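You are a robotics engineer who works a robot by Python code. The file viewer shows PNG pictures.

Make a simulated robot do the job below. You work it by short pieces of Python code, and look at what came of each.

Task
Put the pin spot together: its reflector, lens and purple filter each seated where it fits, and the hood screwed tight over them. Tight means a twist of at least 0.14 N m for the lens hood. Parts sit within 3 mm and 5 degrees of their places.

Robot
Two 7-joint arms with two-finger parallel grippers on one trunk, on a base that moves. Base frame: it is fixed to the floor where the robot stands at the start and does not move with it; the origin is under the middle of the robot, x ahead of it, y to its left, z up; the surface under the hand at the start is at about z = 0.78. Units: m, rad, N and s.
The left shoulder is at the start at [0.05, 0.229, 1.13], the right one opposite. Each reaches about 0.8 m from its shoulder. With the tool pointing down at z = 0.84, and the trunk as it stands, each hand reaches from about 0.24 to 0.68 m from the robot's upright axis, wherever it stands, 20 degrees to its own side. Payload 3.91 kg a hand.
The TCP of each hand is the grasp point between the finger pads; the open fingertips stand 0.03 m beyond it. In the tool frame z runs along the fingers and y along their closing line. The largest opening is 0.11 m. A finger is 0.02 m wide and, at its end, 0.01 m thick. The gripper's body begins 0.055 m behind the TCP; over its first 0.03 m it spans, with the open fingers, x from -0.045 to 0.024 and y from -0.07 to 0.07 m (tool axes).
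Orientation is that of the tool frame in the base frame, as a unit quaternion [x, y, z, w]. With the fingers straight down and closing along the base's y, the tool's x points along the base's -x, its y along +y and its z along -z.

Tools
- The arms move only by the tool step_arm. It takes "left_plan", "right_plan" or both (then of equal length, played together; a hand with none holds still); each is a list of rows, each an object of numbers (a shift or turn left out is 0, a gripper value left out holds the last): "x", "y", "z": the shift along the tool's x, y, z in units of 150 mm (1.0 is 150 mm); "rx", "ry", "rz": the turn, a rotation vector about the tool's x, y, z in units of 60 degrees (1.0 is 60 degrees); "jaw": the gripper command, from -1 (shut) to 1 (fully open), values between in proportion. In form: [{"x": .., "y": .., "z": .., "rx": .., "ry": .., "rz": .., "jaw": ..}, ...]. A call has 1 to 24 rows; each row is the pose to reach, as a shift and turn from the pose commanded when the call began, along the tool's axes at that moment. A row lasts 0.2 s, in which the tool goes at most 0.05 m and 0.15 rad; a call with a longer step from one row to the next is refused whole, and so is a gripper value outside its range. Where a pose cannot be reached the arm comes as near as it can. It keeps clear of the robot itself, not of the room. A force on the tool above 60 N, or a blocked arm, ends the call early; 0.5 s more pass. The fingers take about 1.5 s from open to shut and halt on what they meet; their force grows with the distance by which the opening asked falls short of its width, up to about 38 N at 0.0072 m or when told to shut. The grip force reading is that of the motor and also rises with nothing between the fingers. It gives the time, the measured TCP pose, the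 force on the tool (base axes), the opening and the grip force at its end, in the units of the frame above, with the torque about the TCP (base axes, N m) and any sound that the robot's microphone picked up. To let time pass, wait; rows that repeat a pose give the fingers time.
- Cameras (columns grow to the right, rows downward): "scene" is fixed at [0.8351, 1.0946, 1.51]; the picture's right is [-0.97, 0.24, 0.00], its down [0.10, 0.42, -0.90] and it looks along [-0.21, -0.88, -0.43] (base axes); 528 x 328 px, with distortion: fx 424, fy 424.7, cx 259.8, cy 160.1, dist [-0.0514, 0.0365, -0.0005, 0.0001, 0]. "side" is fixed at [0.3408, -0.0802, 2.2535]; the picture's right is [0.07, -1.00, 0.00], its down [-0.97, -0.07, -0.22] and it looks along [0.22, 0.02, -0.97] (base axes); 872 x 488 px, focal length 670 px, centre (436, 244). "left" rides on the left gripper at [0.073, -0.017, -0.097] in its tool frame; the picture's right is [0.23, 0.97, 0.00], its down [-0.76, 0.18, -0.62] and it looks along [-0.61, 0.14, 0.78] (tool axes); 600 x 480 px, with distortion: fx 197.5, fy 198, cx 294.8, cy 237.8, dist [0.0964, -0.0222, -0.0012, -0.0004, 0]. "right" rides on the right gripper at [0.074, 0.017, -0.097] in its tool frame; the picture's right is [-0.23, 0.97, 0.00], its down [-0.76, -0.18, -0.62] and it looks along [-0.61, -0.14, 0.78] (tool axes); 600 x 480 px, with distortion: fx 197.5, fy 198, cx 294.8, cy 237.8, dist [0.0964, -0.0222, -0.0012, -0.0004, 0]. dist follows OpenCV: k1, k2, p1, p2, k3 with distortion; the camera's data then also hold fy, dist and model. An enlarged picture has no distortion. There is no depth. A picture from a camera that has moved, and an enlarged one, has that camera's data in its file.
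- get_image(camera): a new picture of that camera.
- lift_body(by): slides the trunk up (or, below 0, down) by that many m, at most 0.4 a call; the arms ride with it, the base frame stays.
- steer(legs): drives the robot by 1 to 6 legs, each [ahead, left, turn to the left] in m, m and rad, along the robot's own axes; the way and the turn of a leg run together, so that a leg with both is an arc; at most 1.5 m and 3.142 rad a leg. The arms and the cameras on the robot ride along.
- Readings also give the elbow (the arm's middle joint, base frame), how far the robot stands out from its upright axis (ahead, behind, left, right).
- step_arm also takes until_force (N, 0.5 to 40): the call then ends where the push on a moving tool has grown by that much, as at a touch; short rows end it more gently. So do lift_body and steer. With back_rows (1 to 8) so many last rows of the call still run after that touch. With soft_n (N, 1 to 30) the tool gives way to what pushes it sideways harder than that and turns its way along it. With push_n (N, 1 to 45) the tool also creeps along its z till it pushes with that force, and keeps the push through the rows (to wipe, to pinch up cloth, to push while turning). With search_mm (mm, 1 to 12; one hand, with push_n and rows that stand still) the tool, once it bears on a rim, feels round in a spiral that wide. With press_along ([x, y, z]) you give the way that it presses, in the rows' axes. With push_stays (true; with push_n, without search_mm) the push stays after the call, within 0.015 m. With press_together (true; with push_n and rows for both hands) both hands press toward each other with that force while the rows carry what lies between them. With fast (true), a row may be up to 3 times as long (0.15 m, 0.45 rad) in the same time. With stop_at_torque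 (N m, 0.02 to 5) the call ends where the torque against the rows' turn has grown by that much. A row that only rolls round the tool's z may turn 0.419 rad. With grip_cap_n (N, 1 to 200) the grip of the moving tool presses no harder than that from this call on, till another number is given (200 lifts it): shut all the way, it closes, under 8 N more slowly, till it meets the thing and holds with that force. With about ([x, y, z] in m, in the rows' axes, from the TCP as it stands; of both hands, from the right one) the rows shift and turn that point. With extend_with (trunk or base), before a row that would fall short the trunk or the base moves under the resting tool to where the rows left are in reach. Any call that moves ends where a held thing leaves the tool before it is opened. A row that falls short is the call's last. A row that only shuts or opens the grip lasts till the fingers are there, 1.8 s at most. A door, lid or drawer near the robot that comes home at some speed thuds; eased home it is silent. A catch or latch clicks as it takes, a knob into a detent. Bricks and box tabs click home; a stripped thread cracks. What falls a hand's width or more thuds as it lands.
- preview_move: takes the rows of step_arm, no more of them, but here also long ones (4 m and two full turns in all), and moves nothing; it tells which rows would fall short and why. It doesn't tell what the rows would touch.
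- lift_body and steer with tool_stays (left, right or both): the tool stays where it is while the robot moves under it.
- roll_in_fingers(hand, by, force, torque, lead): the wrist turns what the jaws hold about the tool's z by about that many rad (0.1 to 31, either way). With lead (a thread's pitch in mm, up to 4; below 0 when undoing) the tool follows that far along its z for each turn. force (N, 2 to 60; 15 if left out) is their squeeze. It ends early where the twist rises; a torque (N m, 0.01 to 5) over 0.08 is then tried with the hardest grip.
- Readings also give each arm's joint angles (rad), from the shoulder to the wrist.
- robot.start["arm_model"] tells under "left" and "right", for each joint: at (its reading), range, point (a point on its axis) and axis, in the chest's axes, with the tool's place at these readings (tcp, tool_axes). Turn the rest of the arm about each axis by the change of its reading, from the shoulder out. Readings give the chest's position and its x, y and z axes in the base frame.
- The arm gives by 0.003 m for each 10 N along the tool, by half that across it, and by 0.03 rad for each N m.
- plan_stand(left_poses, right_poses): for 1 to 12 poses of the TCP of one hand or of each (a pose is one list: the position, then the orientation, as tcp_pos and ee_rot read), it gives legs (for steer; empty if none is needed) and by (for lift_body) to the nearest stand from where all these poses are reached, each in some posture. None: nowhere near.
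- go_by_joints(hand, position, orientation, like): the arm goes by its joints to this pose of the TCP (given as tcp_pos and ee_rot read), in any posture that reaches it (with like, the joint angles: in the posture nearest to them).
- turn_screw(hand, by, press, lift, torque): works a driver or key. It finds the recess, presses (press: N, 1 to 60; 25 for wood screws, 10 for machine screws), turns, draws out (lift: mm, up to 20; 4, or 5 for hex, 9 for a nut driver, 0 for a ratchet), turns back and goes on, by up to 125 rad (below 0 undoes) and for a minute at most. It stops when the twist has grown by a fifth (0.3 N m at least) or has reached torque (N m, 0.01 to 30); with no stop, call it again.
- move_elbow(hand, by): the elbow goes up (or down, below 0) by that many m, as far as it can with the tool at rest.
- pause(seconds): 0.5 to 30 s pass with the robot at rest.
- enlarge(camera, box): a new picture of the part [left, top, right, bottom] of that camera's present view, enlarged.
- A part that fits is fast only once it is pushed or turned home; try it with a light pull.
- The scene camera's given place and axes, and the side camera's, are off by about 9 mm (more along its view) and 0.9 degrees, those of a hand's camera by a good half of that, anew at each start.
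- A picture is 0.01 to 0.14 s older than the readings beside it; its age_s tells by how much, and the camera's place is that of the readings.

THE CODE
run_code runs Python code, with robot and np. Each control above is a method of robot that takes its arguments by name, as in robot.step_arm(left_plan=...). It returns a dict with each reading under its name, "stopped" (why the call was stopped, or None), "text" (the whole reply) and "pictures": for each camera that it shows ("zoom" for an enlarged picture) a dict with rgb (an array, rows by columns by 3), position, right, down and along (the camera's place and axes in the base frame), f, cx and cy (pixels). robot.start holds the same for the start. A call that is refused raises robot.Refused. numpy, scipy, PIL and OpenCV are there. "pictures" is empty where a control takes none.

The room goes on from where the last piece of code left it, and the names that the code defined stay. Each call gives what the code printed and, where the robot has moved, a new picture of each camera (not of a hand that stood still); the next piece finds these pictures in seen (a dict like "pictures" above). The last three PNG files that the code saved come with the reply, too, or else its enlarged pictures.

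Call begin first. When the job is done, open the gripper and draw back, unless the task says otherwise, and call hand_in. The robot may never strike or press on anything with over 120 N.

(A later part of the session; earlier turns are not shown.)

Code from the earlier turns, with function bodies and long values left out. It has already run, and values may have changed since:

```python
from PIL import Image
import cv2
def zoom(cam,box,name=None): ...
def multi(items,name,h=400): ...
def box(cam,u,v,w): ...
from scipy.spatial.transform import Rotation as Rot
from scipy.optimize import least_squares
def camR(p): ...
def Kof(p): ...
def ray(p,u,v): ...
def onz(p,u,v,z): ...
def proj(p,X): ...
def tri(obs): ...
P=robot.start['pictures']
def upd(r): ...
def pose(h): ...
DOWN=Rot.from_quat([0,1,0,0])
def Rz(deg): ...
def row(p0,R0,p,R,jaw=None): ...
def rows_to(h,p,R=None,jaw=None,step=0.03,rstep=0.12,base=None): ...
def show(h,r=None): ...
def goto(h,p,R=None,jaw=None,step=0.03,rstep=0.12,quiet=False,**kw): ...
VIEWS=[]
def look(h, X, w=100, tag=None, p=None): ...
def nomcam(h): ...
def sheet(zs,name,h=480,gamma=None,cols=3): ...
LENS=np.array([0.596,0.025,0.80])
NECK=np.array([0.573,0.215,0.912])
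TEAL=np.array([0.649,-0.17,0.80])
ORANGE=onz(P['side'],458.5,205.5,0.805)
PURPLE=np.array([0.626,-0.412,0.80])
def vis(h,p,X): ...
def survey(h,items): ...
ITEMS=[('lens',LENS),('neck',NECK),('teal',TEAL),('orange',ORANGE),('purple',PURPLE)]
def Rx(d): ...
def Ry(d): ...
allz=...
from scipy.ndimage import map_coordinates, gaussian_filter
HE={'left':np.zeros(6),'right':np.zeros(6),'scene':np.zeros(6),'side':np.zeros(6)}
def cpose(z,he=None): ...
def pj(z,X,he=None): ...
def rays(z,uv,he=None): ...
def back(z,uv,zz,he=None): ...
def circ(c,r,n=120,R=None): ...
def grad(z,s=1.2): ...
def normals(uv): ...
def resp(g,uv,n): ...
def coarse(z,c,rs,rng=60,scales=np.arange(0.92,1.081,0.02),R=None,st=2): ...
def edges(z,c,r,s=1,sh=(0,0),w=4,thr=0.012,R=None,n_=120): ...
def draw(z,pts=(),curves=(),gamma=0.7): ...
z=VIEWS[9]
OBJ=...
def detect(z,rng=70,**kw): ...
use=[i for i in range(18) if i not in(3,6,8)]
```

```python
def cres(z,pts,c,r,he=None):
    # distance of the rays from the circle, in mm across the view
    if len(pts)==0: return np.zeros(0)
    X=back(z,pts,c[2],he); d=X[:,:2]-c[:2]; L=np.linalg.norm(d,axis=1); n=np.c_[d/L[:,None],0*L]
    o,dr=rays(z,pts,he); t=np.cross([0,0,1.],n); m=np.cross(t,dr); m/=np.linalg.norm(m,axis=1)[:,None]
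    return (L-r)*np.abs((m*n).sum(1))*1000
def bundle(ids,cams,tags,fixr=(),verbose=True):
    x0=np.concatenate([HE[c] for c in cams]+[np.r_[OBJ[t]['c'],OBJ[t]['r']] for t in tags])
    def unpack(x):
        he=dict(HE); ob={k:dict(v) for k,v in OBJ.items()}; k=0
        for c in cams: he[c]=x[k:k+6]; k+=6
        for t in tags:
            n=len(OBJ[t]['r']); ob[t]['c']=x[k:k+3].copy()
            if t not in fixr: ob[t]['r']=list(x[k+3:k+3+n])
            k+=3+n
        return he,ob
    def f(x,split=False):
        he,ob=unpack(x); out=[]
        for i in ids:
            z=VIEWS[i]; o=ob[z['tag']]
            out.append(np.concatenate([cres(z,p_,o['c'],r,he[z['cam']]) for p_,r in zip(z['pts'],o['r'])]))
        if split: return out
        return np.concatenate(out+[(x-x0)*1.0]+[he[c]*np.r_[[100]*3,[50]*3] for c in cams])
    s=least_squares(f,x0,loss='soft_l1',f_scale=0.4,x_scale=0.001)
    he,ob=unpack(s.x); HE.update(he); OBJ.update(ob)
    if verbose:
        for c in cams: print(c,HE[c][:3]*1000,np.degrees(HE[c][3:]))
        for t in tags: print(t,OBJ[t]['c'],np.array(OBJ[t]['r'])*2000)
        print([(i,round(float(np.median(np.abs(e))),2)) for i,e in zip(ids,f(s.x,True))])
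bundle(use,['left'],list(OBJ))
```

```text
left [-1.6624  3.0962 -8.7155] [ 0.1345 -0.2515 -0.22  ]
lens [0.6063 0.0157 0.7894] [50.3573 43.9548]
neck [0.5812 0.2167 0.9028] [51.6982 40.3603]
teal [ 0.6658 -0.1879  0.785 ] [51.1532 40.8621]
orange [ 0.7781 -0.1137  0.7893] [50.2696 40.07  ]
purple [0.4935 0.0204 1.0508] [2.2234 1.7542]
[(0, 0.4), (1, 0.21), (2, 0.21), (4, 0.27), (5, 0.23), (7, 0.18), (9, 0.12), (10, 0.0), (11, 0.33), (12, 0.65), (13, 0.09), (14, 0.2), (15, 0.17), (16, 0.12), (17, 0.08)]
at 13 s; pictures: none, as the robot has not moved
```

```python
OBJ['purple']=dict(c=np.array([0.635,-0.43,0.79]),r=[0.025,0.020])
use=[i for i in use if i!=10]
tags=['lens','neck','teal','orange']
bundle(use,['left'],tags)
for k in range(2):
    for i in use:
        z=VIEWS[i]; o=OBJ[z['tag']]; b=coarse(z,o['c'],o['r'],10,scales=[0.99,1,1.01],st=1)
        z['pts']=[edges(z,o['c'],r,b[1],b[2],w=3) for r in o['r']]
    bundle(use,['left'],tags)
# variant from TCP readings
offs=np.mean([z['tcp'][1].inv().apply(z['position']-z['tcp'][0]) for z in VIEWS],0)
Roff=Rot.concatenate([z['tcp'][1].inv()*Rot.from_matrix(camR(z)) for z in VIEWS]).mean()
print(offs)
import copy
bak=copy.deepcopy((HE,OBJ)); V0=VIEWS; VIEWS=[dict(z) for z in V0]
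for z in VIEWS:
    p0,R0=z['tcp']; z['position']=p0+R0.apply(offs); M=(R0*Roff).as_matrix(); z['right'],z['down'],z['along']=M.T
bundle(use,['left'],tags)
VIEWS=V0; HE,OBJ=bak
for k in range(3):
    r=robot.get_image(camera='left'); print(r['pictures']['left']['position'],r.get('left_tcp_pos'))
for k in range(3):
    r=upd(robot.pause(seconds=0.5)); print(r['left_tcp_pos'],r['left_ee_rot'],r['left_joint angles'],robot.get_image(camera='left')['pictures']['left']['position'])
```

```text
left [-1.6624  3.0963 -8.7155] [ 0.1345 -0.2515 -0.22  ]
lens [0.6063 0.0157 0.7894] [50.3573 43.9548]
neck [0.5812 0.2167 0.9028] [51.6982 40.3603]
teal [ 0.6658 -0.1879  0.785 ] [51.1534 40.8622]
orange [ 0.7781 -0.1137  0.7893] [50.2696 40.07  ]
[(0, 0.4), (1, 0.21), (2, 0.21), (4, 0.27), (5, 0.23), (7, 0.18), (9, 0.12), (11, 0.33), (12, 0.65), (13, 0.09), (14, 0.2), (15, 0.17), (16, 0.12), (17, 0.08)]
left [-1.5138  3.225  -8.661 ] [ 0.1544 -0.2512 -0.2358]
lens [0.6063 0.0159 0.7894] [50.3619 43.9574]
neck [0.5811 0.2169 0.9027] [51.6284 40.3627]
teal [ 0.6664 -0.1884  0.7841] [51.337  40.9982]
orange [ 0.7782 -0.1137  0.7892] [50.3099 40.1005]
[(0, 0.4), (1, 0.2), (2, 0.22), (4, 0.26), (5, 0.22), (7, 0.16), (9, 0.1), (11, 0.38), (12, 0.7), (13, 0.09), (14, 0.27), (15, 0.15), (16, 0.15), (17, 0.09)]
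left [-1.7611  3.3033 -8.7006] [ 0.1628 -0.2313 -0.2211]
lens [0.6064 0.0157 0.7894] [50.362  43.9565]
neck [0.5812 0.2167 0.9029] [51.682  40.2574]
teal [ 0.6666 -0.1886  0.7838] [51.378  41.0308]
orange [ 0.7783 -0.1138  0.7891] [50.3082 40.0961]
[(0, 0.41), (1, 0.2), (2, 0.21), (4, 0.28), (5, 0.21), (7, 0.19), (9, 0.12), (11, 0.31), (12, 0.67), (13, 0.09), (14, 0.2), (15, 0.15), (16, 0.14), (17, 0.1)]
[ 0.0728 -0.0172 -0.0969]
left [-1.0978  4.0122 -9.4788] [ 0.0122 -0.1893  0.0155]
lens [0.6064 0.0175 0.7913] [50.2147 43.8371]
neck [0.582  0.2179 0.9044] [51.9371 40.4118]
teal [ 0.6486 -0.1702  0.8116] [46.4952 37.1137]
orange [ 0.7754 -0.1098  0.7938] [49.6061 39.5458]
[(0, 0.5), (1, 0.28), (2, 0.09), (4, 0.32), (5, 0.1), (7, 0.64), (9, 0.1), (11, 0.12), (12, 0.1), (13, 0.08), (14, 0.13), (15, 0.09), (16, 0.14), (17, 0.09)]
[0.4851 0.1837 1.0831] None
[0.4851 0.1837 1.0831] None
[0.4851 0.1837 1.0831] None
[0.5584, 0.2001, 0.9874] [0.003, 1.0, -0.001, 0.002] [1.751, 0.574, -1.707, 1.299, -1.415, 1.571, -2.435] [0.485  0.1835 1.0835]
[0.5584, 0.2001, 0.9874] [0.003, 1.0, -0.001, 0.002] [1.751, 0.574, -1.707, 1.299, -1.415, 1.571, -2.435] [0.485  0.1835 1.0835]
[0.5584, 0.2001, 0.9874] [0.003, 1.0, -0.001, 0.002] [1.751, 0.574, -1.707, 1.299, -1.415, 1.571, -2.435] [0.485  0.1835 1.0835]
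at 14 s; pictures: scene, side
```

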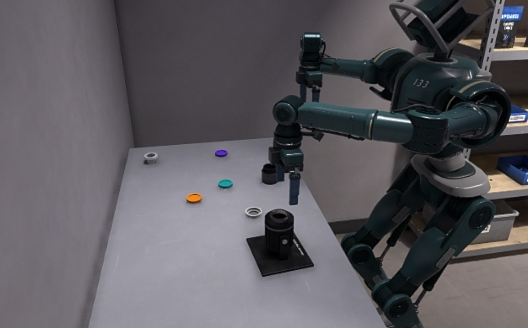

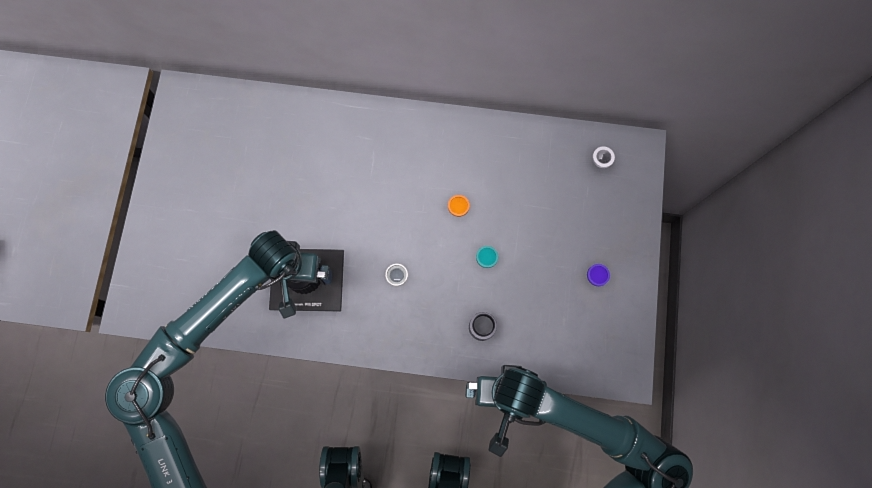

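```python
def settle(): return upd(robot.pause(seconds=0.5))
PID=[100]
for z in VIEWS: z['pid']=hash(tuple(np.round(z['position'],4)))
_look=look
def look(h,X,w=100,tag=None,p=None):
    z=_look(h,X,w,tag,p); z['pid']=hash(tuple(np.round(z['position'],4))); return z
OBJ['hood']=dict(c=np.array([0.50,-0.18,0.836]),r=[0.0245,0.0225])
OBJ['refl']=dict(c=np.array([0.91,-0.44,0.806]),r=[0.025,0.0174])
def items(*t): return [(k,OBJ[k]['c']) for k in t]
r=goto('left',[0.42,0.30,1.05],DOWN)
allz=[]
for pp,RR in [([0.50,-0.19,0.96],DOWN),([0.59,-0.22,0.93],Ry(-15)*DOWN),([0.57,-0.36,0.93],Rz(25)*Ry(-15)*DOWN),([0.56,-0.30,0.93],Rz(-50)*DOWN),([0.58,-0.40,0.92],Ry(-25)*DOWN)]:
    r=goto('right',pp,RR); settle()
    allz+=survey('right',items('lens','teal','orange','purple','hood','refl'))
sheet(allz,'a.png',h=240,cols=5,gamma=0.7)
print([(z['id'],z['tag']) for z in allz])
print(r['text'])
```

```text
left t=16.0 p [0.4186 0.3    1.051 ] rv_from_down(deg) [ 0.    0.   -0.23] F [0.9, 0.1, 0.0] T [0.02, 0.03, 0.04] w 0.1097 gf 0.0 stopped None
right t=17.6 p [ 0.4988 -0.1888  0.9582] rv_from_down(deg) [0.   0.23 0.  ] F [0.7, -0.3, -0.7] T [0.0, 0.05, 0.02] w 0.11 gf 0.1 stopped None
right t=19.4 p [ 0.5911 -0.2201  0.9298] rv_from_down(deg) [ -0.11 -14.82   0.11] F [-0.1, -0.1, 0.6] T [0.0, -0.01, -0.04] w 0.11 gf 0.1 stopped None
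right t=21.2 p [ 0.5739 -0.334   0.9301] rv_from_down(deg) [  2.89 -14.89  19.51] F [0.2, -0.3, 0.4] T [0.04, 0.02, 0.03] w 0.11 gf 0.1 stopped None
right t=24.6 p [ 0.56   -0.2991  0.93  ] rv_from_down(deg) [ -0.24  -0.12 -50.31] F [-0.2, 0.0, -0.2] T [-0.04, 0.0, -0.02] w 0.11 gf 0.0 stopped None
right t=27.2 p [ 0.5822 -0.3991  0.9206] rv_from_down(deg) [  0.   -24.71   0.12] F [0.2, 0.1, 0.0] T [-0.03, 0.01, -0.03] w 0.11 gf 0.1 stopped None
[(18, 'lens'), (19, 'teal'), (20, 'purple'), (21, 'hood'), (22, 'lens'), (23, 'teal'), (24, 'orange'), (25, 'purple'), (26, 'refl'), (27, 'lens'), (28, 'teal'), (29, 'orange'), (30, 'purple'), (31, 'hood'), (32, 'refl'), (33, 'teal'), (34, 'purple'), (35, 'teal'), (36, 'orange'), (37, 'purple'), (38, 'refl')]
time: 27.2
left_tcp_pos: [0.4172, 0.2986, 1.0505]
left_ee_rot: [-0.002, 1.0, 0.0, -0.002]
left_wrist_force: [-0.5, -0.7, 0.5]
left_wrist_torque: [-0.01, 0.0, 0.01]
left_grip_width: 0.1097
left_grip_force: 0.1
left_joint angles: [1.922, 1.105, -1.665, 1.894, -1.349, 1.73, -2.34]
left_elbow: [0.1993, 0.4968, 1.188]
right_tcp_pos: [0.5822, -0.3991, 0.9206]
right_ee_rot: [-0.001, 0.977, 0.0, 0.214]
right_wrist_force: [0.2, 0.1, 0.0]
right_wrist_torque: [-0.03, 0.01, -0.03]
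right_grip_width: 0.11
right_grip_force: 0.1
right_joint angles: [1.508, 1.066, -1.621, 1.438, -1.763, 1.063, -2.716]
right_elbow: [0.2191, -0.4898, 1.1251]
right joints allow a turn about the tool's z of: [5.76, -0.175]
trunk travel left (down, up): [-0.357, 0.146]
robot x, y, heading: [0.001, 0.0012, 0.002]
stands out: [0.603, 0.295, 0.561, 0.549]
chest position: [0.0001, -0.0006, 1.1364]
chest axes: [[1.0, 0.0, 0.0001], [0.0, 1.0, 0.0001], [-0.0001, -0.0001, 1.0]]
at 28 s; pictures: scene, right, left, side, a.png
```

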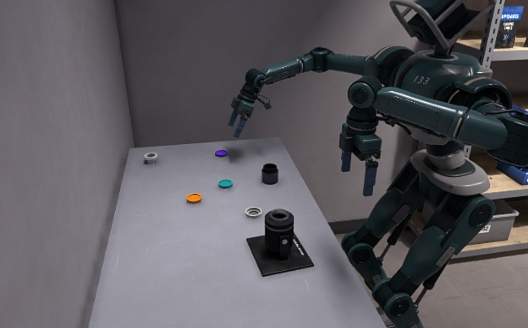

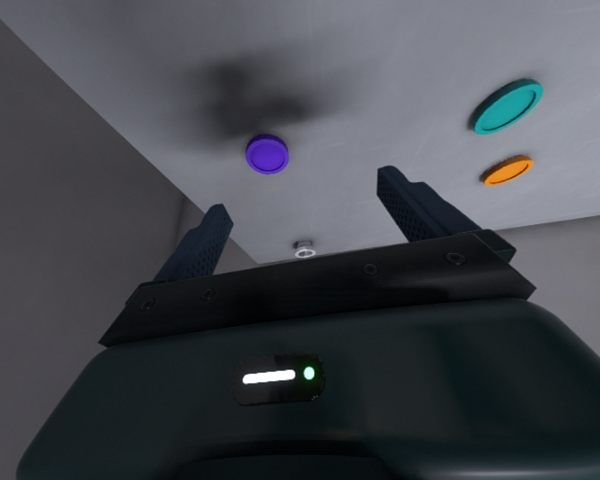

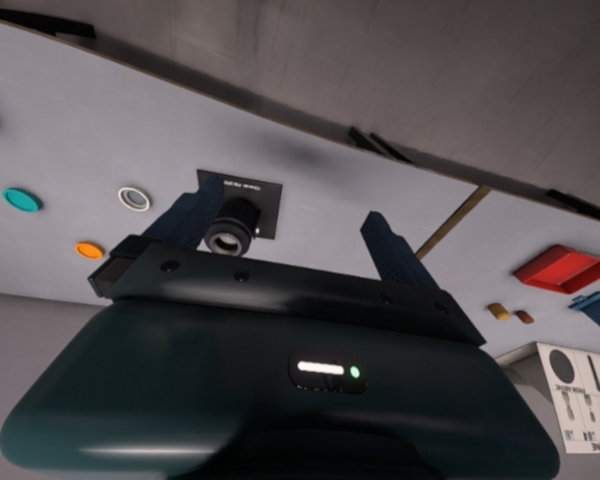

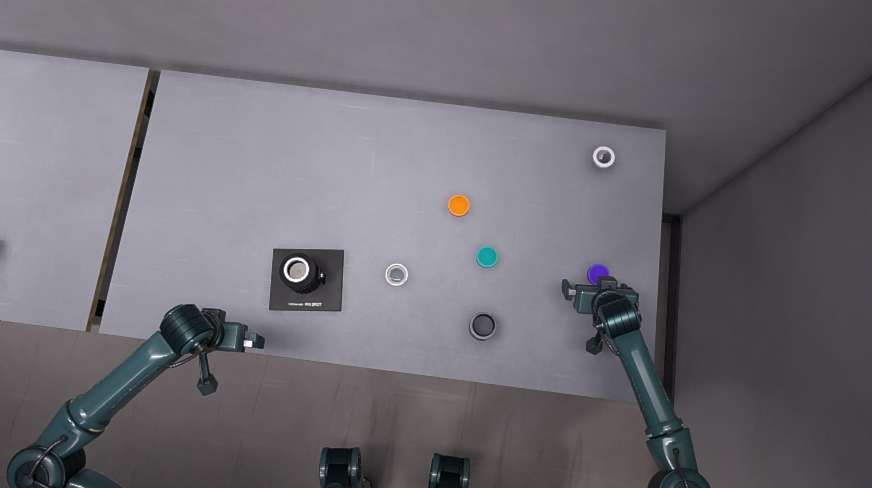

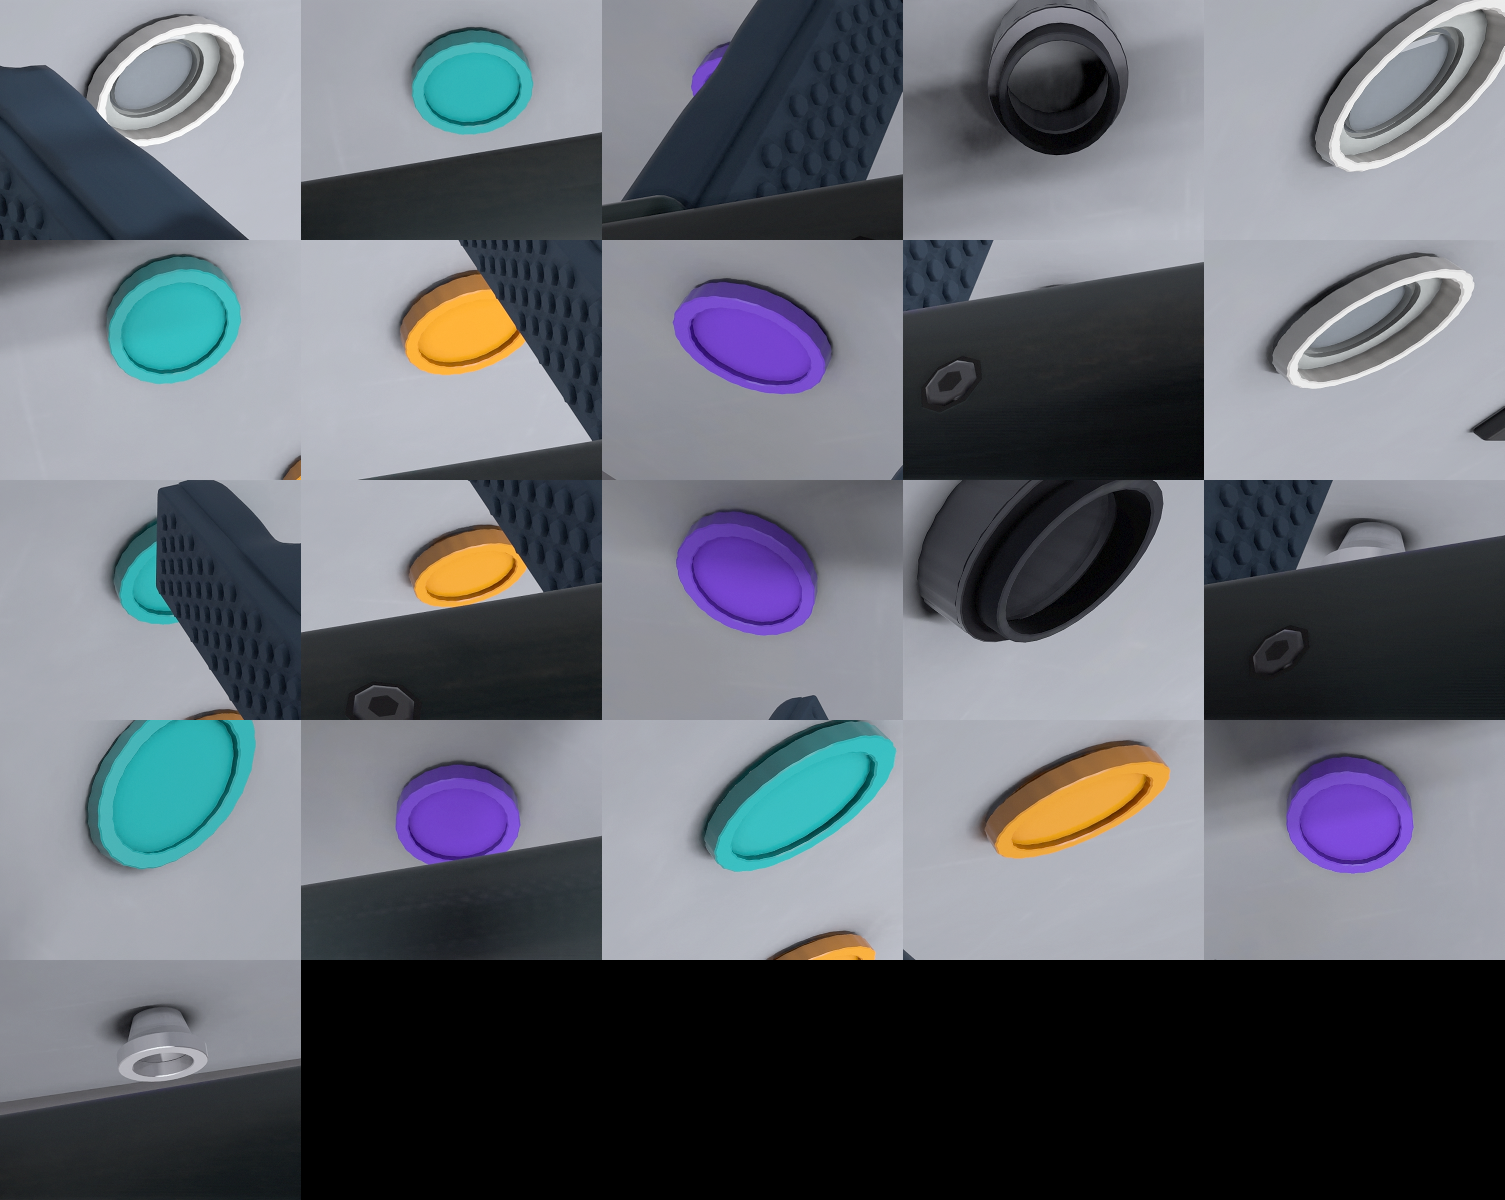

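```python
fx=[]
for cam,w in (('scene',60),('side',100)):
    p=nomcam(cam)
    for t in ('lens','neck','teal','orange','hood','refl'):
        fx.append(look(cam,OBJ[t]['c'],w,t,p))
print([(z['id'],z['tag']) for z in fx])
rid=[19,21,22,23,25,27,30,31,33,35,36,37,38,10]
for i in rid+[z['id'] for z in fx]: print(i,VIEWS[i]['tag'],detect(VIEWS[i],rng=150 if i>38 else 110))
sheet([draw(VIEWS[i],VIEWS[i]['pts']) for i in rid],'a.png',h=280,cols=5)
sheet([draw(z,z['pts']) for z in fx],'b.png',h=250,cols=4)
z=zoom('left',[450,330,600,450]); Image.fromarray(z['rgb'][::-1,::-1]).save('c.png')
```

```text
[(39, 'lens'), (40, 'neck'), (41, 'teal'), (42, 'orange'), (43, 'hood'), (44, 'refl'), (45, 'lens'), (46, 'neck'), (47, 'teal'), (48, 'orange'), (49, 'hood'), (50, 'refl')]
19 teal (np.float64(0.22360679774997902), np.float64(1.02), array([ 40, -59]))
21 hood (np.float64(0.19962782568359963), np.float64(0.9600000000000001), array([ 13, -38]))
22 lens (np.float64(0.18742051892557834), np.float64(1.04), array([ 43, -62]))
23 teal (np.float64(0.2154477987928468), np.float64(1.04), array([ 46, -53]))
25 purple (np.float64(0.2169203122196001), np.float64(0.9800000000000001), array([  7, -26]))
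27 lens (np.float64(0.22360679774997902), np.float64(1.02), array([ 43, -56]))
30 purple (np.float64(0.22004782802878098), np.float64(1.0), array([ -5, -32]))
31 hood (np.float64(0.209721685198995), np.float64(0.9600000000000001), array([  7, -29]))
33 teal (np.float64(0.18197627241920453), np.float64(1.04), array([ 40, -98]))
35 teal (np.float64(0.19964499722602694), np.float64(1.04), array([ 91, -59]))
36 orange (np.float64(0.19542308868692382), np.float64(1.02), array([ 46, -56]))
37 purple (np.float64(0.22329640866785486), np.float64(1.0), array([ -5, -20]))
38 refl (np.float64(0.22275631230005621), np.float64(0.9800000000000001), array([ 25, -32]))
10 purple (np.float64(0.2091219508698894), np.float64(1.0), array([-14,  19]))
39 lens (np.float64(0.2233835665095388), np.float64(0.9800000000000001), array([ 36, -39]))
40 neck (np.float64(0.21784840193851104), np.float64(1.0), array([ 36, -42]))
41 teal (np.float64(0.2206356666652888), np.float64(1.0), array([ 48, -45]))
42 orange (np.float64(0.22360679774997902), np.float64(1.0), array([ 42, -36]))
43 hood (np.float64(0.22344837101735535), np.float64(0.9800000000000001), array([ 27, -36]))
44 refl (np.float64(0.22360679774997902), np.float64(1.0), array([ 30, -30]))
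45 lens (np.float64(0.22217582350265344), np.float64(0.9800000000000001), array([-39,  21]))
46 neck (np.float64(0.2220905779750996), np.float64(0.9800000000000001), array([-27,  18]))
47 teal (np.float64(0.22360679774997902), np.float64(0.9800000000000001), array([-63,  33]))
48 orange (np.float64(0.22360679774997902), np.float64(1.0), array([-48,  27]))
49 hood (np.float64(0.20873594550807303), np.float64(1.0), array([-45,   9]))
50 refl (np.float64(0.2235542103477379), np.float64(0.9800000000000001), array([-57,  21]))
at 28 s; pictures: a.png, b.png, c.png
```

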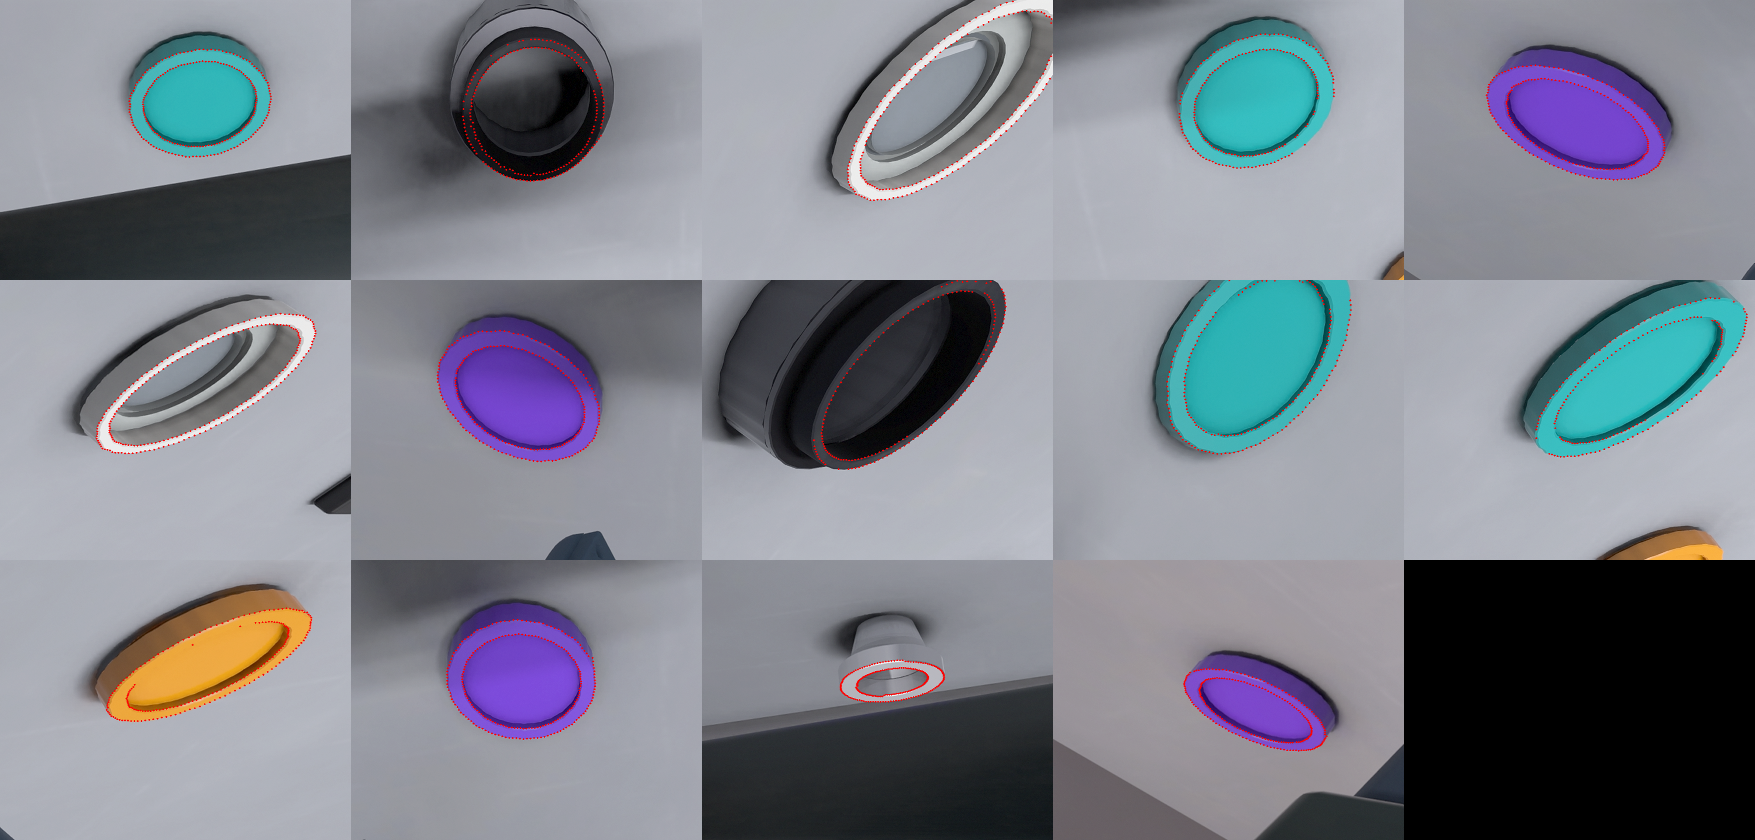

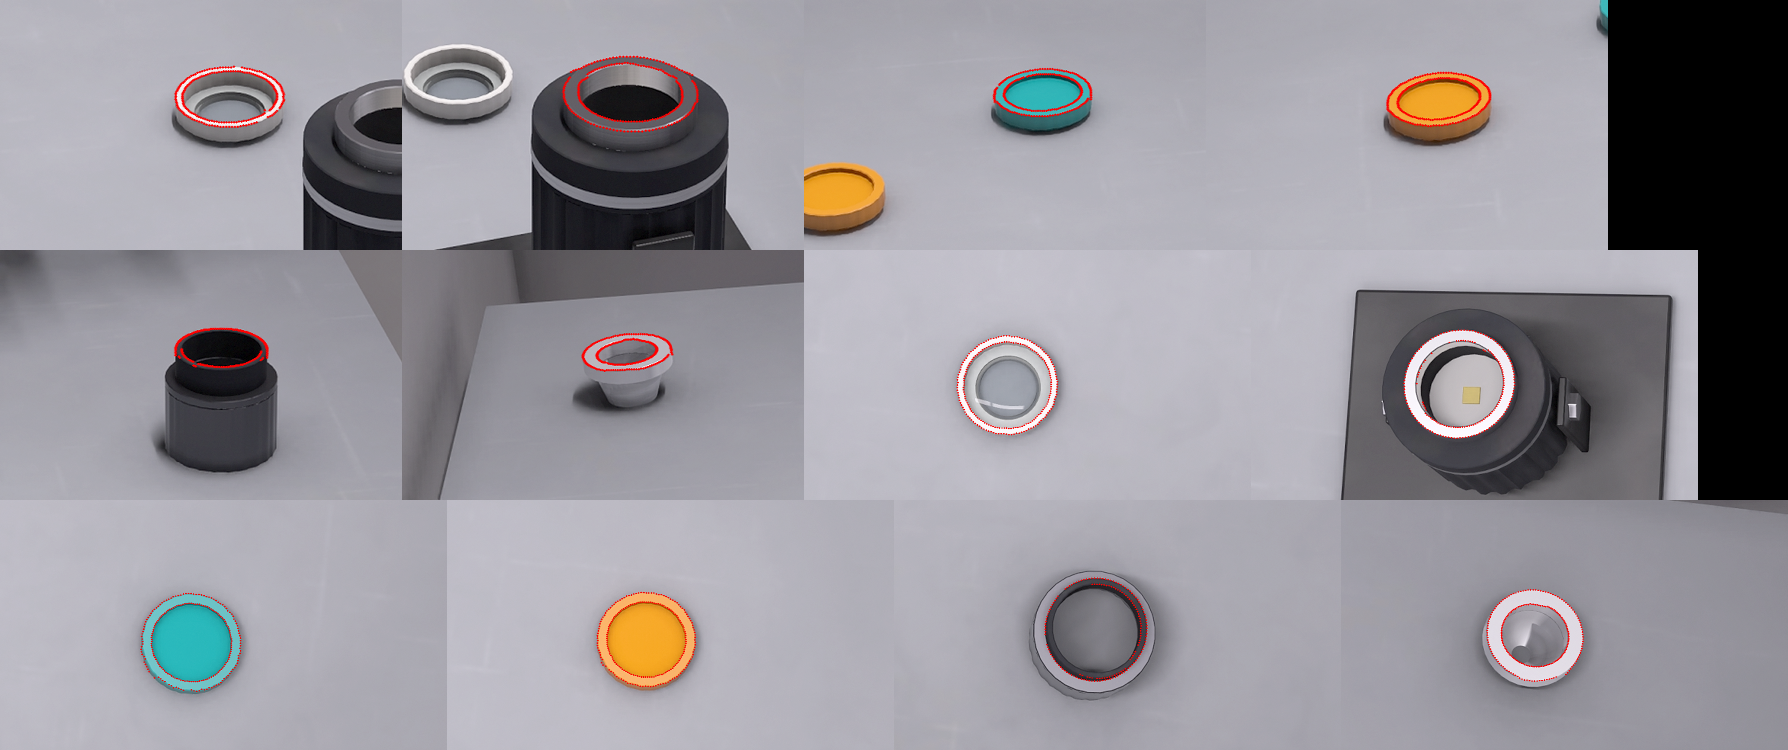

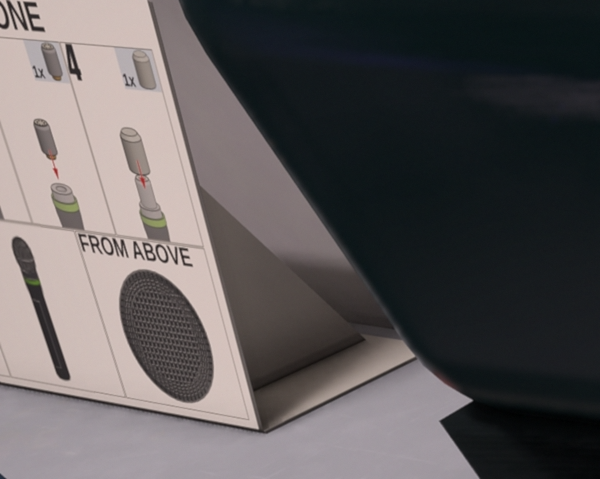

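```python
from scipy.sparse import lil_matrix
PO={}
def hez(z): return HE[z['cam']]+PO.get(z.get('pid'),np.zeros(6))
def bundle2(ids,cams,tags,fixr=(),verbose=True):
    pids=sorted({VIEWS[i]['pid'] for i in ids if VIEWS[i]['cam'] in('left','right')})
    x0=np.concatenate([HE[c] for c in cams]+[np.r_[OBJ[t]['c'],OBJ[t]['r']] for t in tags]+[PO.get(p,np.zeros(6)) for p in pids])
    def unpack(x):
        he=dict(HE); ob={k:dict(v) for k,v in OBJ.items()}; k=0; po={}
        for c in cams: he[c]=x[k:k+6]; k+=6
        for t in tags:
            n=len(OBJ[t]['r']); ob[t]['c']=x[k:k+3].copy()
            if t not in fixr: ob[t]['r']=list(x[k+3:k+3+n])
            k+=3+n
        for p in pids: po[p]=x[k:k+6]; k+=6
        return he,ob,po
    def f(x,split=False):
        he,ob,po=unpack(x); out=[]
        for i in ids:
            z=VIEWS[i]; o=ob[z['tag']]; h_=he[z['cam']]+po.get(z['pid'],0)
            out.append(np.concatenate([cres(z,p_[::2],o['c'],r,h_) for p_,r in zip(z['pts'],o['r'])]))
        if split: return out
        e=np.concatenate(out); e=np.sign(e)*np.sqrt(2*0.3**2*(np.sqrt(1+(e/0.3)**2)-1)+1e-18)
        return np.concatenate([e/0.8,(x-x0)*3.0]+[he[c]/np.r_[.006,.006,.01,.012,.012,.012] for c in cams]+[po[p]/np.r_[[.0007]*3,[.002]*3] for p in pids])
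    s=least_squares(f,x0,x_scale=0.001,max_nfev=25)
    he,ob,po=unpack(s.x); HE.update(he); OBJ.update(ob); PO.update(po)
    if verbose:
        for c in cams: print(c,HE[c][:3]*1000,np.degrees(HE[c][3:]))
        for t in tags: print(t,OBJ[t]['c'],np.array(OBJ[t]['r'])*2000)
        print([(i,round(float(np.median(np.abs(e))),2)) for i,e in zip(ids,f(s.x,True))])
        print('pose rms mm',np.sqrt(np.mean([po[p][:3]**2 for p in pids]))*1000,'deg',np.degrees(np.sqrt(np.mean([po[p][3:]**2 for p in pids]))))
ALL=use+rid+list(range(39,51))
CAMS=['left','right','scene','side']
bundle2(ALL,CAMS,list(OBJ))
for i in ALL:
    z=VIEWS[i]; o=OBJ[z['tag']]; b=coarse(z,o['c'],o['r'],12,scales=[0.99,1,1.01],st=1)
    z['pts']=[edges(z,o['c'],r,b[1],b[2],w=3) for r in o['r']]
bundle2(ALL,CAMS,list(OBJ))
```

```text
left [-1.6879  4.353  -9.6422] [ 0.2154 -0.1701 -0.096 ]
right [-0.4853  7.2066 -2.7915] [-0.651  -0.3956  0.1097]
scene [-2.4686  3.0489 -0.1766] [-0.3373 -0.3739  0.2133]
side [  2.4132  -2.9556 -10.7959] [ 0.073   0.2713 -0.0505]
lens [0.6051 0.0167 0.7927] [49.9663 43.6141]
neck [0.5807 0.2158 0.9054] [51.2552 40.0679]
teal [ 0.6605 -0.1826  0.7927] [49.9    39.8719]
orange [ 0.7754 -0.1115  0.7927] [49.8469 39.7774]
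purple [ 0.6364 -0.4337  0.7933] [49.9426 39.7087]
hood [ 0.5016 -0.1799  0.8389] [47.486  42.5876]
refl [ 0.9101 -0.4368  0.8101] [49.5235 34.0714]
[(0, 0.11), (1, 0.14), (2, 0.09), (4, 0.09), (5, 0.1), (7, 0.1), (9, 0.08), (11, 0.1), (12, 0.09), (13, 0.07), (14, 0.1), (15, 0.08), (16, 0.12), (17, 0.1), (19, 0.1), (21, 0.16), (22, 0.09), (23, 0.08), (25, 0.09), (27, 0.09), (30, 0.1), (31, 0.2), (33, 0.11), (35, 0.1), (36, 0.09), (37, 0.09), (38, 0.17), (10, 0.1), (39, 0.12), (40, 0.16), (41, 0.11), (42, 0.11), (43, 0.53), (44, 0.19), (45, 0.11), (46, 0.27), (47, 0.2), (48, 0.15), (49, 0.39), (50, 0.15)]
pose rms mm 0.33383884656944907 deg 0.039565304043725665
left [ -1.6856   4.8587 -10.1856] [ 0.2207 -0.1497 -0.1027]
right [-0.4526  7.4079 -2.7954] [-0.6839 -0.379   0.1177]
scene [-2.7906  3.9246 -1.4735] [-0.275  -0.366   0.1497]
side [  1.7645  -0.8898 -11.9194] [ 0.1579  0.293  -0.0463]
lens [0.6051 0.0168 0.7931] [50.0025 43.6446]
neck [0.5808 0.2162 0.9058] [51.3253 40.2111]
teal [ 0.6605 -0.1827  0.7932] [49.8992 39.8869]
orange [ 0.7756 -0.1114  0.7931] [49.8961 39.8206]
purple [ 0.6365 -0.4336  0.7938] [49.9212 39.6903]
hood [ 0.5019 -0.18    0.8392] [47.4319 41.9172]
refl [ 0.9105 -0.437   0.8105] [49.5473 34.1555]
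[(0, 0.1), (1, 0.16), (2, 0.1), (4, 0.12), (5, 0.1), (7, 0.09), (9, 0.07), (11, 0.09), (12, 0.1), (13, 0.07), (14, 0.09), (15, 0.09), (16, 0.13), (17, 0.08), (19, 0.11), (21, 0.17), (22, 0.07), (23, 0.09), (25, 0.09), (27, 0.09), (30, 0.09), (31, 0.06), (33, 0.09), (35, 0.09), (36, 0.08), (37, 0.09), (38, 0.19), (10, 0.1), (39, 0.09), (40, 0.13), (41, 0.12), (42, 0.1), (43, 0.12), (44, 0.22), (45, 0.11), (46, 0.29), (47, 0.17), (48, 0.13), (49, 0.08), (50, 0.16)]
pose rms mm 0.2898269181533677 deg 0.04134056093706591
at 28 s; pictures: none, as the robot has not moved
```

```python
def scan(ids,rr,zz,side='near'):
    M=np.zeros((len(zz),len(rr)))
    for i in ids:
        z=VIEWS[i]; g=grad(z,0.8); c=OBJ[z['tag']]['c']; he=hez(z); o,_=cpose(z,he); a0=np.arctan2(*(o-c)[1::-1])
        t=a0+np.linspace(-1.3,1.3,60)+(0 if side=='near' else np.pi)
        for a,z_ in enumerate(zz):
            for b,r in enumerate(rr):
                uv=pj(z,np.c_[c[0]+r*np.cos(t),c[1]+r*np.sin(t),z_+0*t],he); d=np.gradient(uv,axis=0); n=np.c_[d[:,1],-d[:,0]]; n/=np.linalg.norm(n,axis=1)[:,None]
                M[a,b]+=np.sqrt(np.minimum(resp(g,uv,n),0.08)).mean()
    return M/len(ids)
from scipy.ndimage import maximum_filter
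def peaks(ids,r0,r1,z0,z1,side='near',k=7):
    rr=np.arange(r0,r1,0.00025); zz=np.arange(z0,z1,0.00025); M=scan(ids,rr,zz,side)
    pk=np.argwhere((M==maximum_filter(M,7))); pk=sorted(pk,key=lambda q:-M[tuple(q)])[:k]
    print(VIEWS[ids[0]]['tag'],side,[(round(rr[b]*2000,1),round(zz[a]*1000,1),round(M[a,b],3)) for a,b in np.array(pk).tolist() for rr,zz,M in [(rr.tolist(),zz.tolist(),M.astype(object))]])
peaks([22,27,39,7,15],0.022,0.027,0.778,0.796)
peaks([22,27,39,7,15,0],0.013,0.024,0.778,0.796,'far')
peaks([25,30,37,10],0.022,0.027,0.778,0.796)
peaks([38,44],0.010,0.027,0.778,0.813)
peaks([43,31,21,3],0.022,0.033,0.778,0.842)
peaks([40,1,12,14,16],0.023,0.042,0.87,0.91)
```

```text
Traceback (most recent call last):
  File "code14", line 17, in <module>
    peaks([22,27,39,7,15],0.022,0.027,0.778,0.796)
    ~~~~~^^^^^^^^^^^^^^^^^^^^^^^^^^^^^^^^^^^^^^^^^
  File "code14", line 16, in peaks
    print(VIEWS[ids[0]]['tag'],side,[(round(rr[b]*2000,1),round(zz[a]*1000,1),round(M[a,b],3)) for a,b in np.array(pk).tolist() for rr,zz,M in [(rr.tolist(),zz.tolist(),M.astype(object))]])
                                                                                                                                                 ^^
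UnboundLocalError: cannot access local variable 'rr' where it is not associated with a value
at 28 s; pictures: none, as the robot has not moved
```

```python
def P7(p,R): return [float(x) for x in list(p)+list(R.as_quat())]
c=OBJ['refl']['c']
for nm,R in [('down',DOWN),('rz-30',Rz(-30)*DOWN),('rz-90',Rz(-90)*DOWN)]:
    r=robot.plan_stand(right_poses=[P7([c[0],c[1],0.835],R),P7([c[0],c[1],0.88],R)]); print(nm,r['text'] if isinstance(r,dict) else r)
n=OBJ['neck']['c']
r=robot.plan_stand(right_poses=[P7([n[0],n[1],0.94],DOWN),P7([n[0],n[1],1.0],DOWN)]); print(r['text'])
z=zoom('scene',[320,130,528,328]); z=zoom('side',[250,380,560,488])
for uv in [(101,334),(652,404),(666,130),(161,70)]:
    p=dict(P['side']);p['cam']='side'; print(back(p,uv,0.78))
```

```text
down legs: [[0.15, -0.3, 0.0], [0.0, 0.0, 1.047]]
by: -0.1
rz-30 legs: [[0.15, -0.3, 0.0], [0.0, 0.0, 1.047]]
by: -0.1
rz-90 legs: [[0.15, -0.3, 0.0], [0.0, 0.0, 1.047]]
by: -0.1
legs: [[0.15, 0.15, 0.0]]
by: 0.0
[[0.4293 0.6553 0.78  ]]
[[ 0.3635 -0.5555  0.78  ]]
[[ 0.9999 -0.5909  0.78  ]]
[[1.0677 0.6268 0.78  ]]
at 28 s; pictures: scene, side, 112_zoom.png, 113_zoom.png
```

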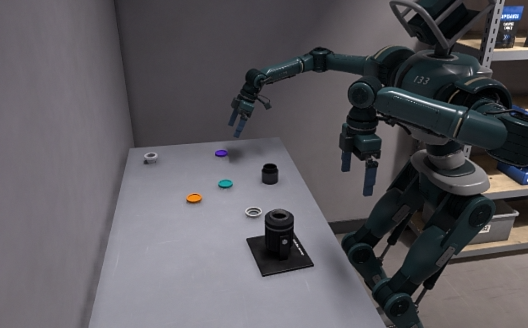

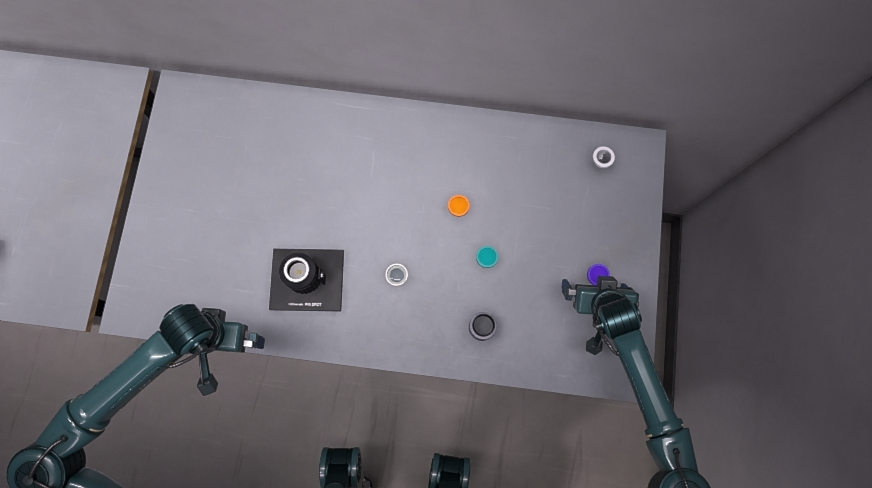

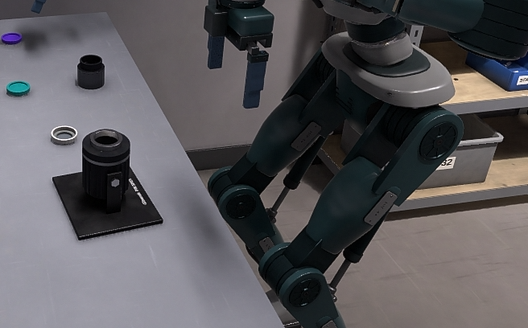

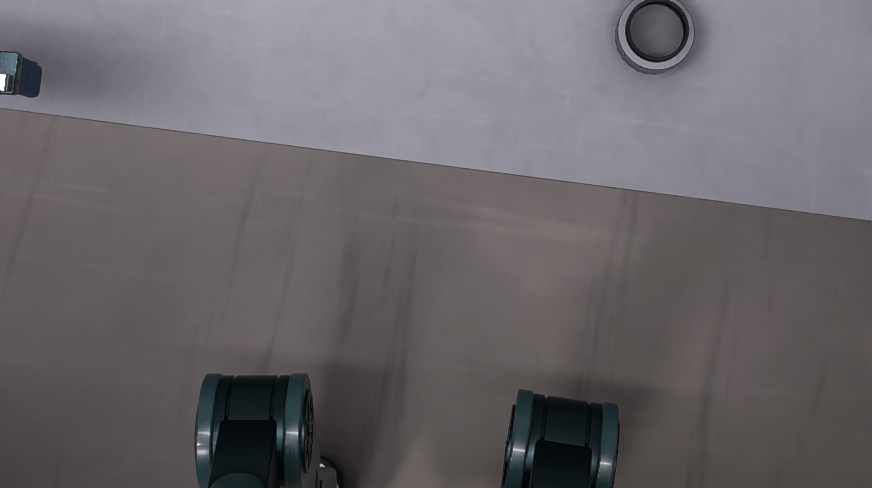

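```python
def peaks(ids,r0,r1,z0,z1,side='near',k=7):
    rr=np.arange(r0,r1,0.00025); zz=np.arange(z0,z1,0.00025); M=scan(ids,rr,zz,side)
    pk=np.argwhere((M==maximum_filter(M,7))); pk=sorted(pk,key=lambda q:-M[tuple(q)])[:k]
    print(VIEWS[ids[0]]['tag'],side,['d%.1f z%.1f (%.3f)'%(rr[b]*2000,zz[a]*1000,M[a,b]) for a,b in pk])
peaks([22,27,39,7,15],0.022,0.027,0.778,0.796)
peaks([22,27,39,7,15,0],0.013,0.024,0.778,0.796,'far')
peaks([25,30,37,10],0.022,0.027,0.778,0.796)
peaks([38,44],0.010,0.027,0.778,0.813)
peaks([43,31,21,3],0.022,0.033,0.778,0.842)
peaks([40,1,12,14,16],0.023,0.042,0.87,0.91)
im=P['right']['rgb']; Image.fromarray(cv2.resize((255*(im[:260]/255.)**0.6).astype(np.uint8),None,fx=2.5,fy=2.5)).save('a.png')
for uv in [(240,120),(492,60),(185,155),(105,0)]: print(uv,onz(P['right'],*uv,0.0))
for uv in [(668,216),(668,488)]: print(uv,onz(P['side'],*uv,0.0))
for uv in [(320,448),(360,448),(432,455),(470,458)]: print(uv,onz(P['side'],*uv,0.42))
```

```text
lens near ['d44.0 z793.2 (0.282)', 'd50.0 z793.0 (0.277)', 'd49.5 z784.7 (0.268)', 'd48.0 z780.7 (0.266)', 'd44.0 z791.0 (0.164)', 'd46.0 z786.7 (0.127)']
lens far ['d33.5 z784.5 (0.283)', 'd33.0 z784.7 (0.283)', 'd33.0 z785.0 (0.283)', 'd32.5 z785.2 (0.283)', 'd28.5 z782.0 (0.278)', 'd43.5 z785.2 (0.278)', 'd43.5 z793.0 (0.275)']
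purple near ['d50.0 z794.0 (0.283)', 'd49.5 z785.5 (0.282)', 'd48.0 z782.2 (0.281)', 'd44.0 z796.0 (0.104)']
refl near ['d27.5 z782.0 (0.283)', 'd28.0 z782.2 (0.283)', 'd28.5 z782.2 (0.283)', 'd29.0 z782.5 (0.283)', 'd50.0 z810.5 (0.282)', 'd34.5 z810.7 (0.281)', 'd29.0 z779.7 (0.279)']
hood near ['d46.5 z838.0 (0.258)', 'd58.0 z823.5 (0.245)', 'd47.5 z823.5 (0.236)', 'd58.0 z819.2 (0.233)', 'd57.5 z818.0 (0.233)', 'd44.0 z840.7 (0.231)', 'd58.5 z781.7 (0.215)']
neck near ['d51.0 z905.5 (0.282)', 'd75.5 z895.5 (0.270)', 'd76.0 z884.7 (0.256)', 'd50.5 z895.0 (0.241)', 'd76.0 z878.7 (0.232)', 'd47.5 z893.5 (0.232)', 'd51.5 z899.7 (0.212)']
(240, 120) [ 0.3964 -0.4975  0.    ]
(492, 60) [0.4556 0.6087 0.    ]
(185, 155) [ 0.4872 -0.855   0.    ]
(105, 0) [-0.0448 -0.8244  0.    ]
(668, 216) [ 1.0134 -0.8431  0.    ]
(668, 488) [ 0.1139 -0.8365  0.    ]
(320, 448) [0.192  0.2143 0.42  ]
(360, 448) [0.1993 0.1097 0.42  ]
(432, 455) [ 0.195 -0.08   0.42 ]
(470, 458) [ 0.1945 -0.1796  0.42  ]
at 28 s; pictures: a.png
```

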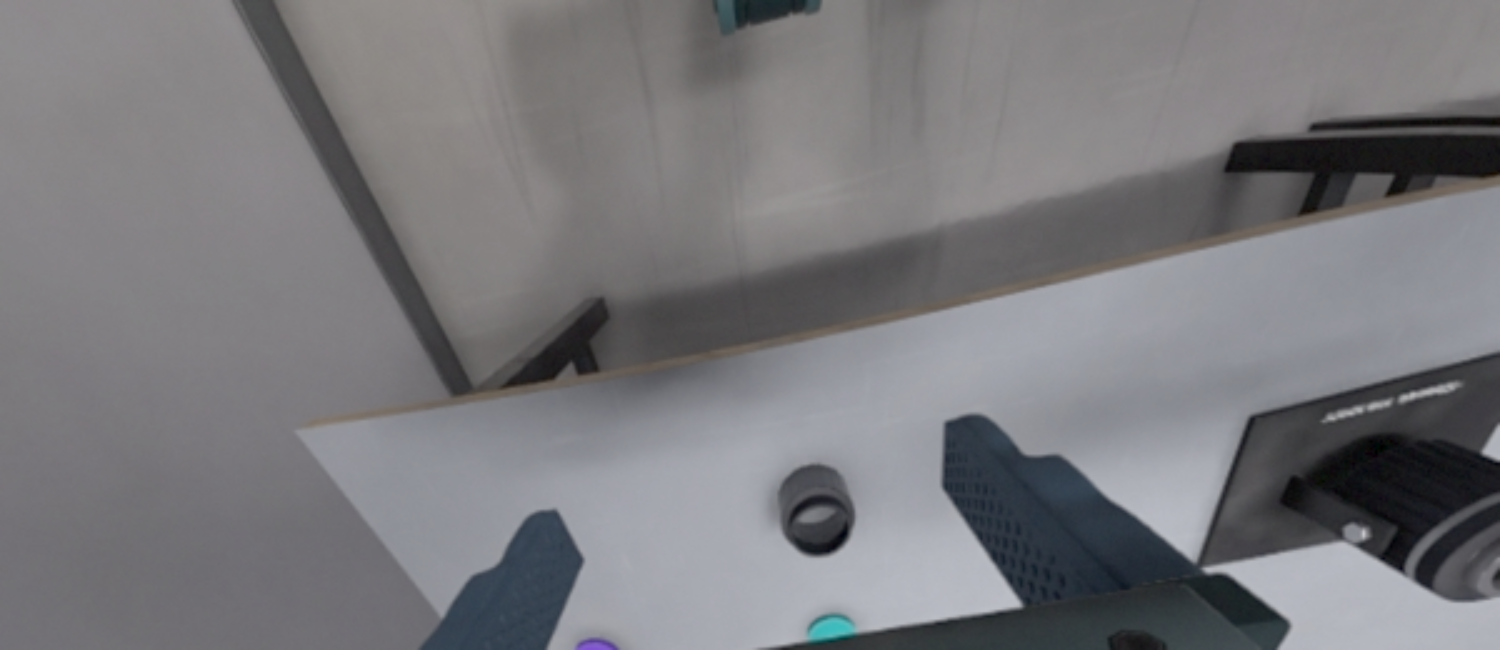

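```python
goto('right',[0.42,-0.30,1.0],Rz(-25)*DOWN)
r=upd(robot.steer(legs=[[0.0,-0.06,0.0],[0.14,0,0],[0,0,0.349]])); print(r['text'])
c=OBJ['refl']['c']
for tilt in (15,20,25,30,35):
    R=Rz(-16)*Ry(-tilt)*DOWN
    tp=c+np.array([0,0,-0.004])-R.apply([0,0,0.018])
    p0,R0=pose('right')
    print(tilt,robot.preview_move(right_plan=[row(p0,R0,tp+[0,0,0.06],R),row(p0,R0,tp,R)])['text'])
```

```text
right t=29.6 p [ 0.419  -0.3041  1.0013] rv_from_down(deg) [  0.35  -0.23 -24.96] F [0.2, -0.1, 0.9] T [0.01, 0.02, -0.01] w 0.11 gf 0.0 stopped None
time: 32.9
left_tcp_pos: [0.4313, 0.3612, 1.0512]
left_ee_rot: [-0.172, 0.985, -0.001, -0.001]
left_wrist_force: [-1.0, 0.3, -0.9]
left_wrist_torque: [-0.01, 0.01, 0.0]
left_grip_width: 0.1097
left_grip_force: 0.1
left_joint angles: [1.923, 1.105, -1.665, 1.894, -1.349, 1.731, -2.34]
left_elbow: [0.1573, 0.4732, 1.1899]
right_tcp_pos: [0.6371, -0.2052, 1.0003]
right_ee_rot: [0.045, 0.999, 0.002, 0.001]
right_wrist_force: [-0.2, -0.4, 0.5]
right_wrist_torque: [-0.04, 0.0, 0.02]
right_grip_width: 0.11
right_grip_force: 0.0
right_joint angles: [1.716, 1.143, -1.569, 1.929, -1.466, 1.667, -1.916]
right_elbow: [0.4938, -0.4672, 1.1587]
trunk travel left (down, up): [-0.356, 0.147]
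robot x, y, heading: [0.1385, -0.0615, 0.346]
stands out: [0.468, 0.295, 0.561, 0.566]
chest position: [0.1389, -0.0608, 1.1356]
chest axes: [[0.9412, 0.3377, 0.0], [-0.3377, 0.9412, 0.0004], [0.0002, -0.0003, 1.0]]
15 right hand would fall short: row 1, 2 (row 1: joint 7 at its end (1 is at the shoulder); short by 0.012 m and 0.0 rad; no clear posture reaches the last pose from here; it does with the base 0.1 m ahead and 0.0 to the left; it does with the tool turned by [-0.14, -0.506, 0.0] rad about the base axes; with extend_with the robot looks for a place from which the rows are in reach)
20 right hand would fall short: row 2 (row 2: joint 7 at its end (1 is at the shoulder); short by 0.01 m and 0.0 rad; the last pose is in reach with the trunk moved by -0.05 m; with extend_with the robot looks for a place from which the rows are in reach)
25 every row is in reach
30 every row is in reach
35 every row is in reach
at 33 s; pictures: scene, right, left, side
```

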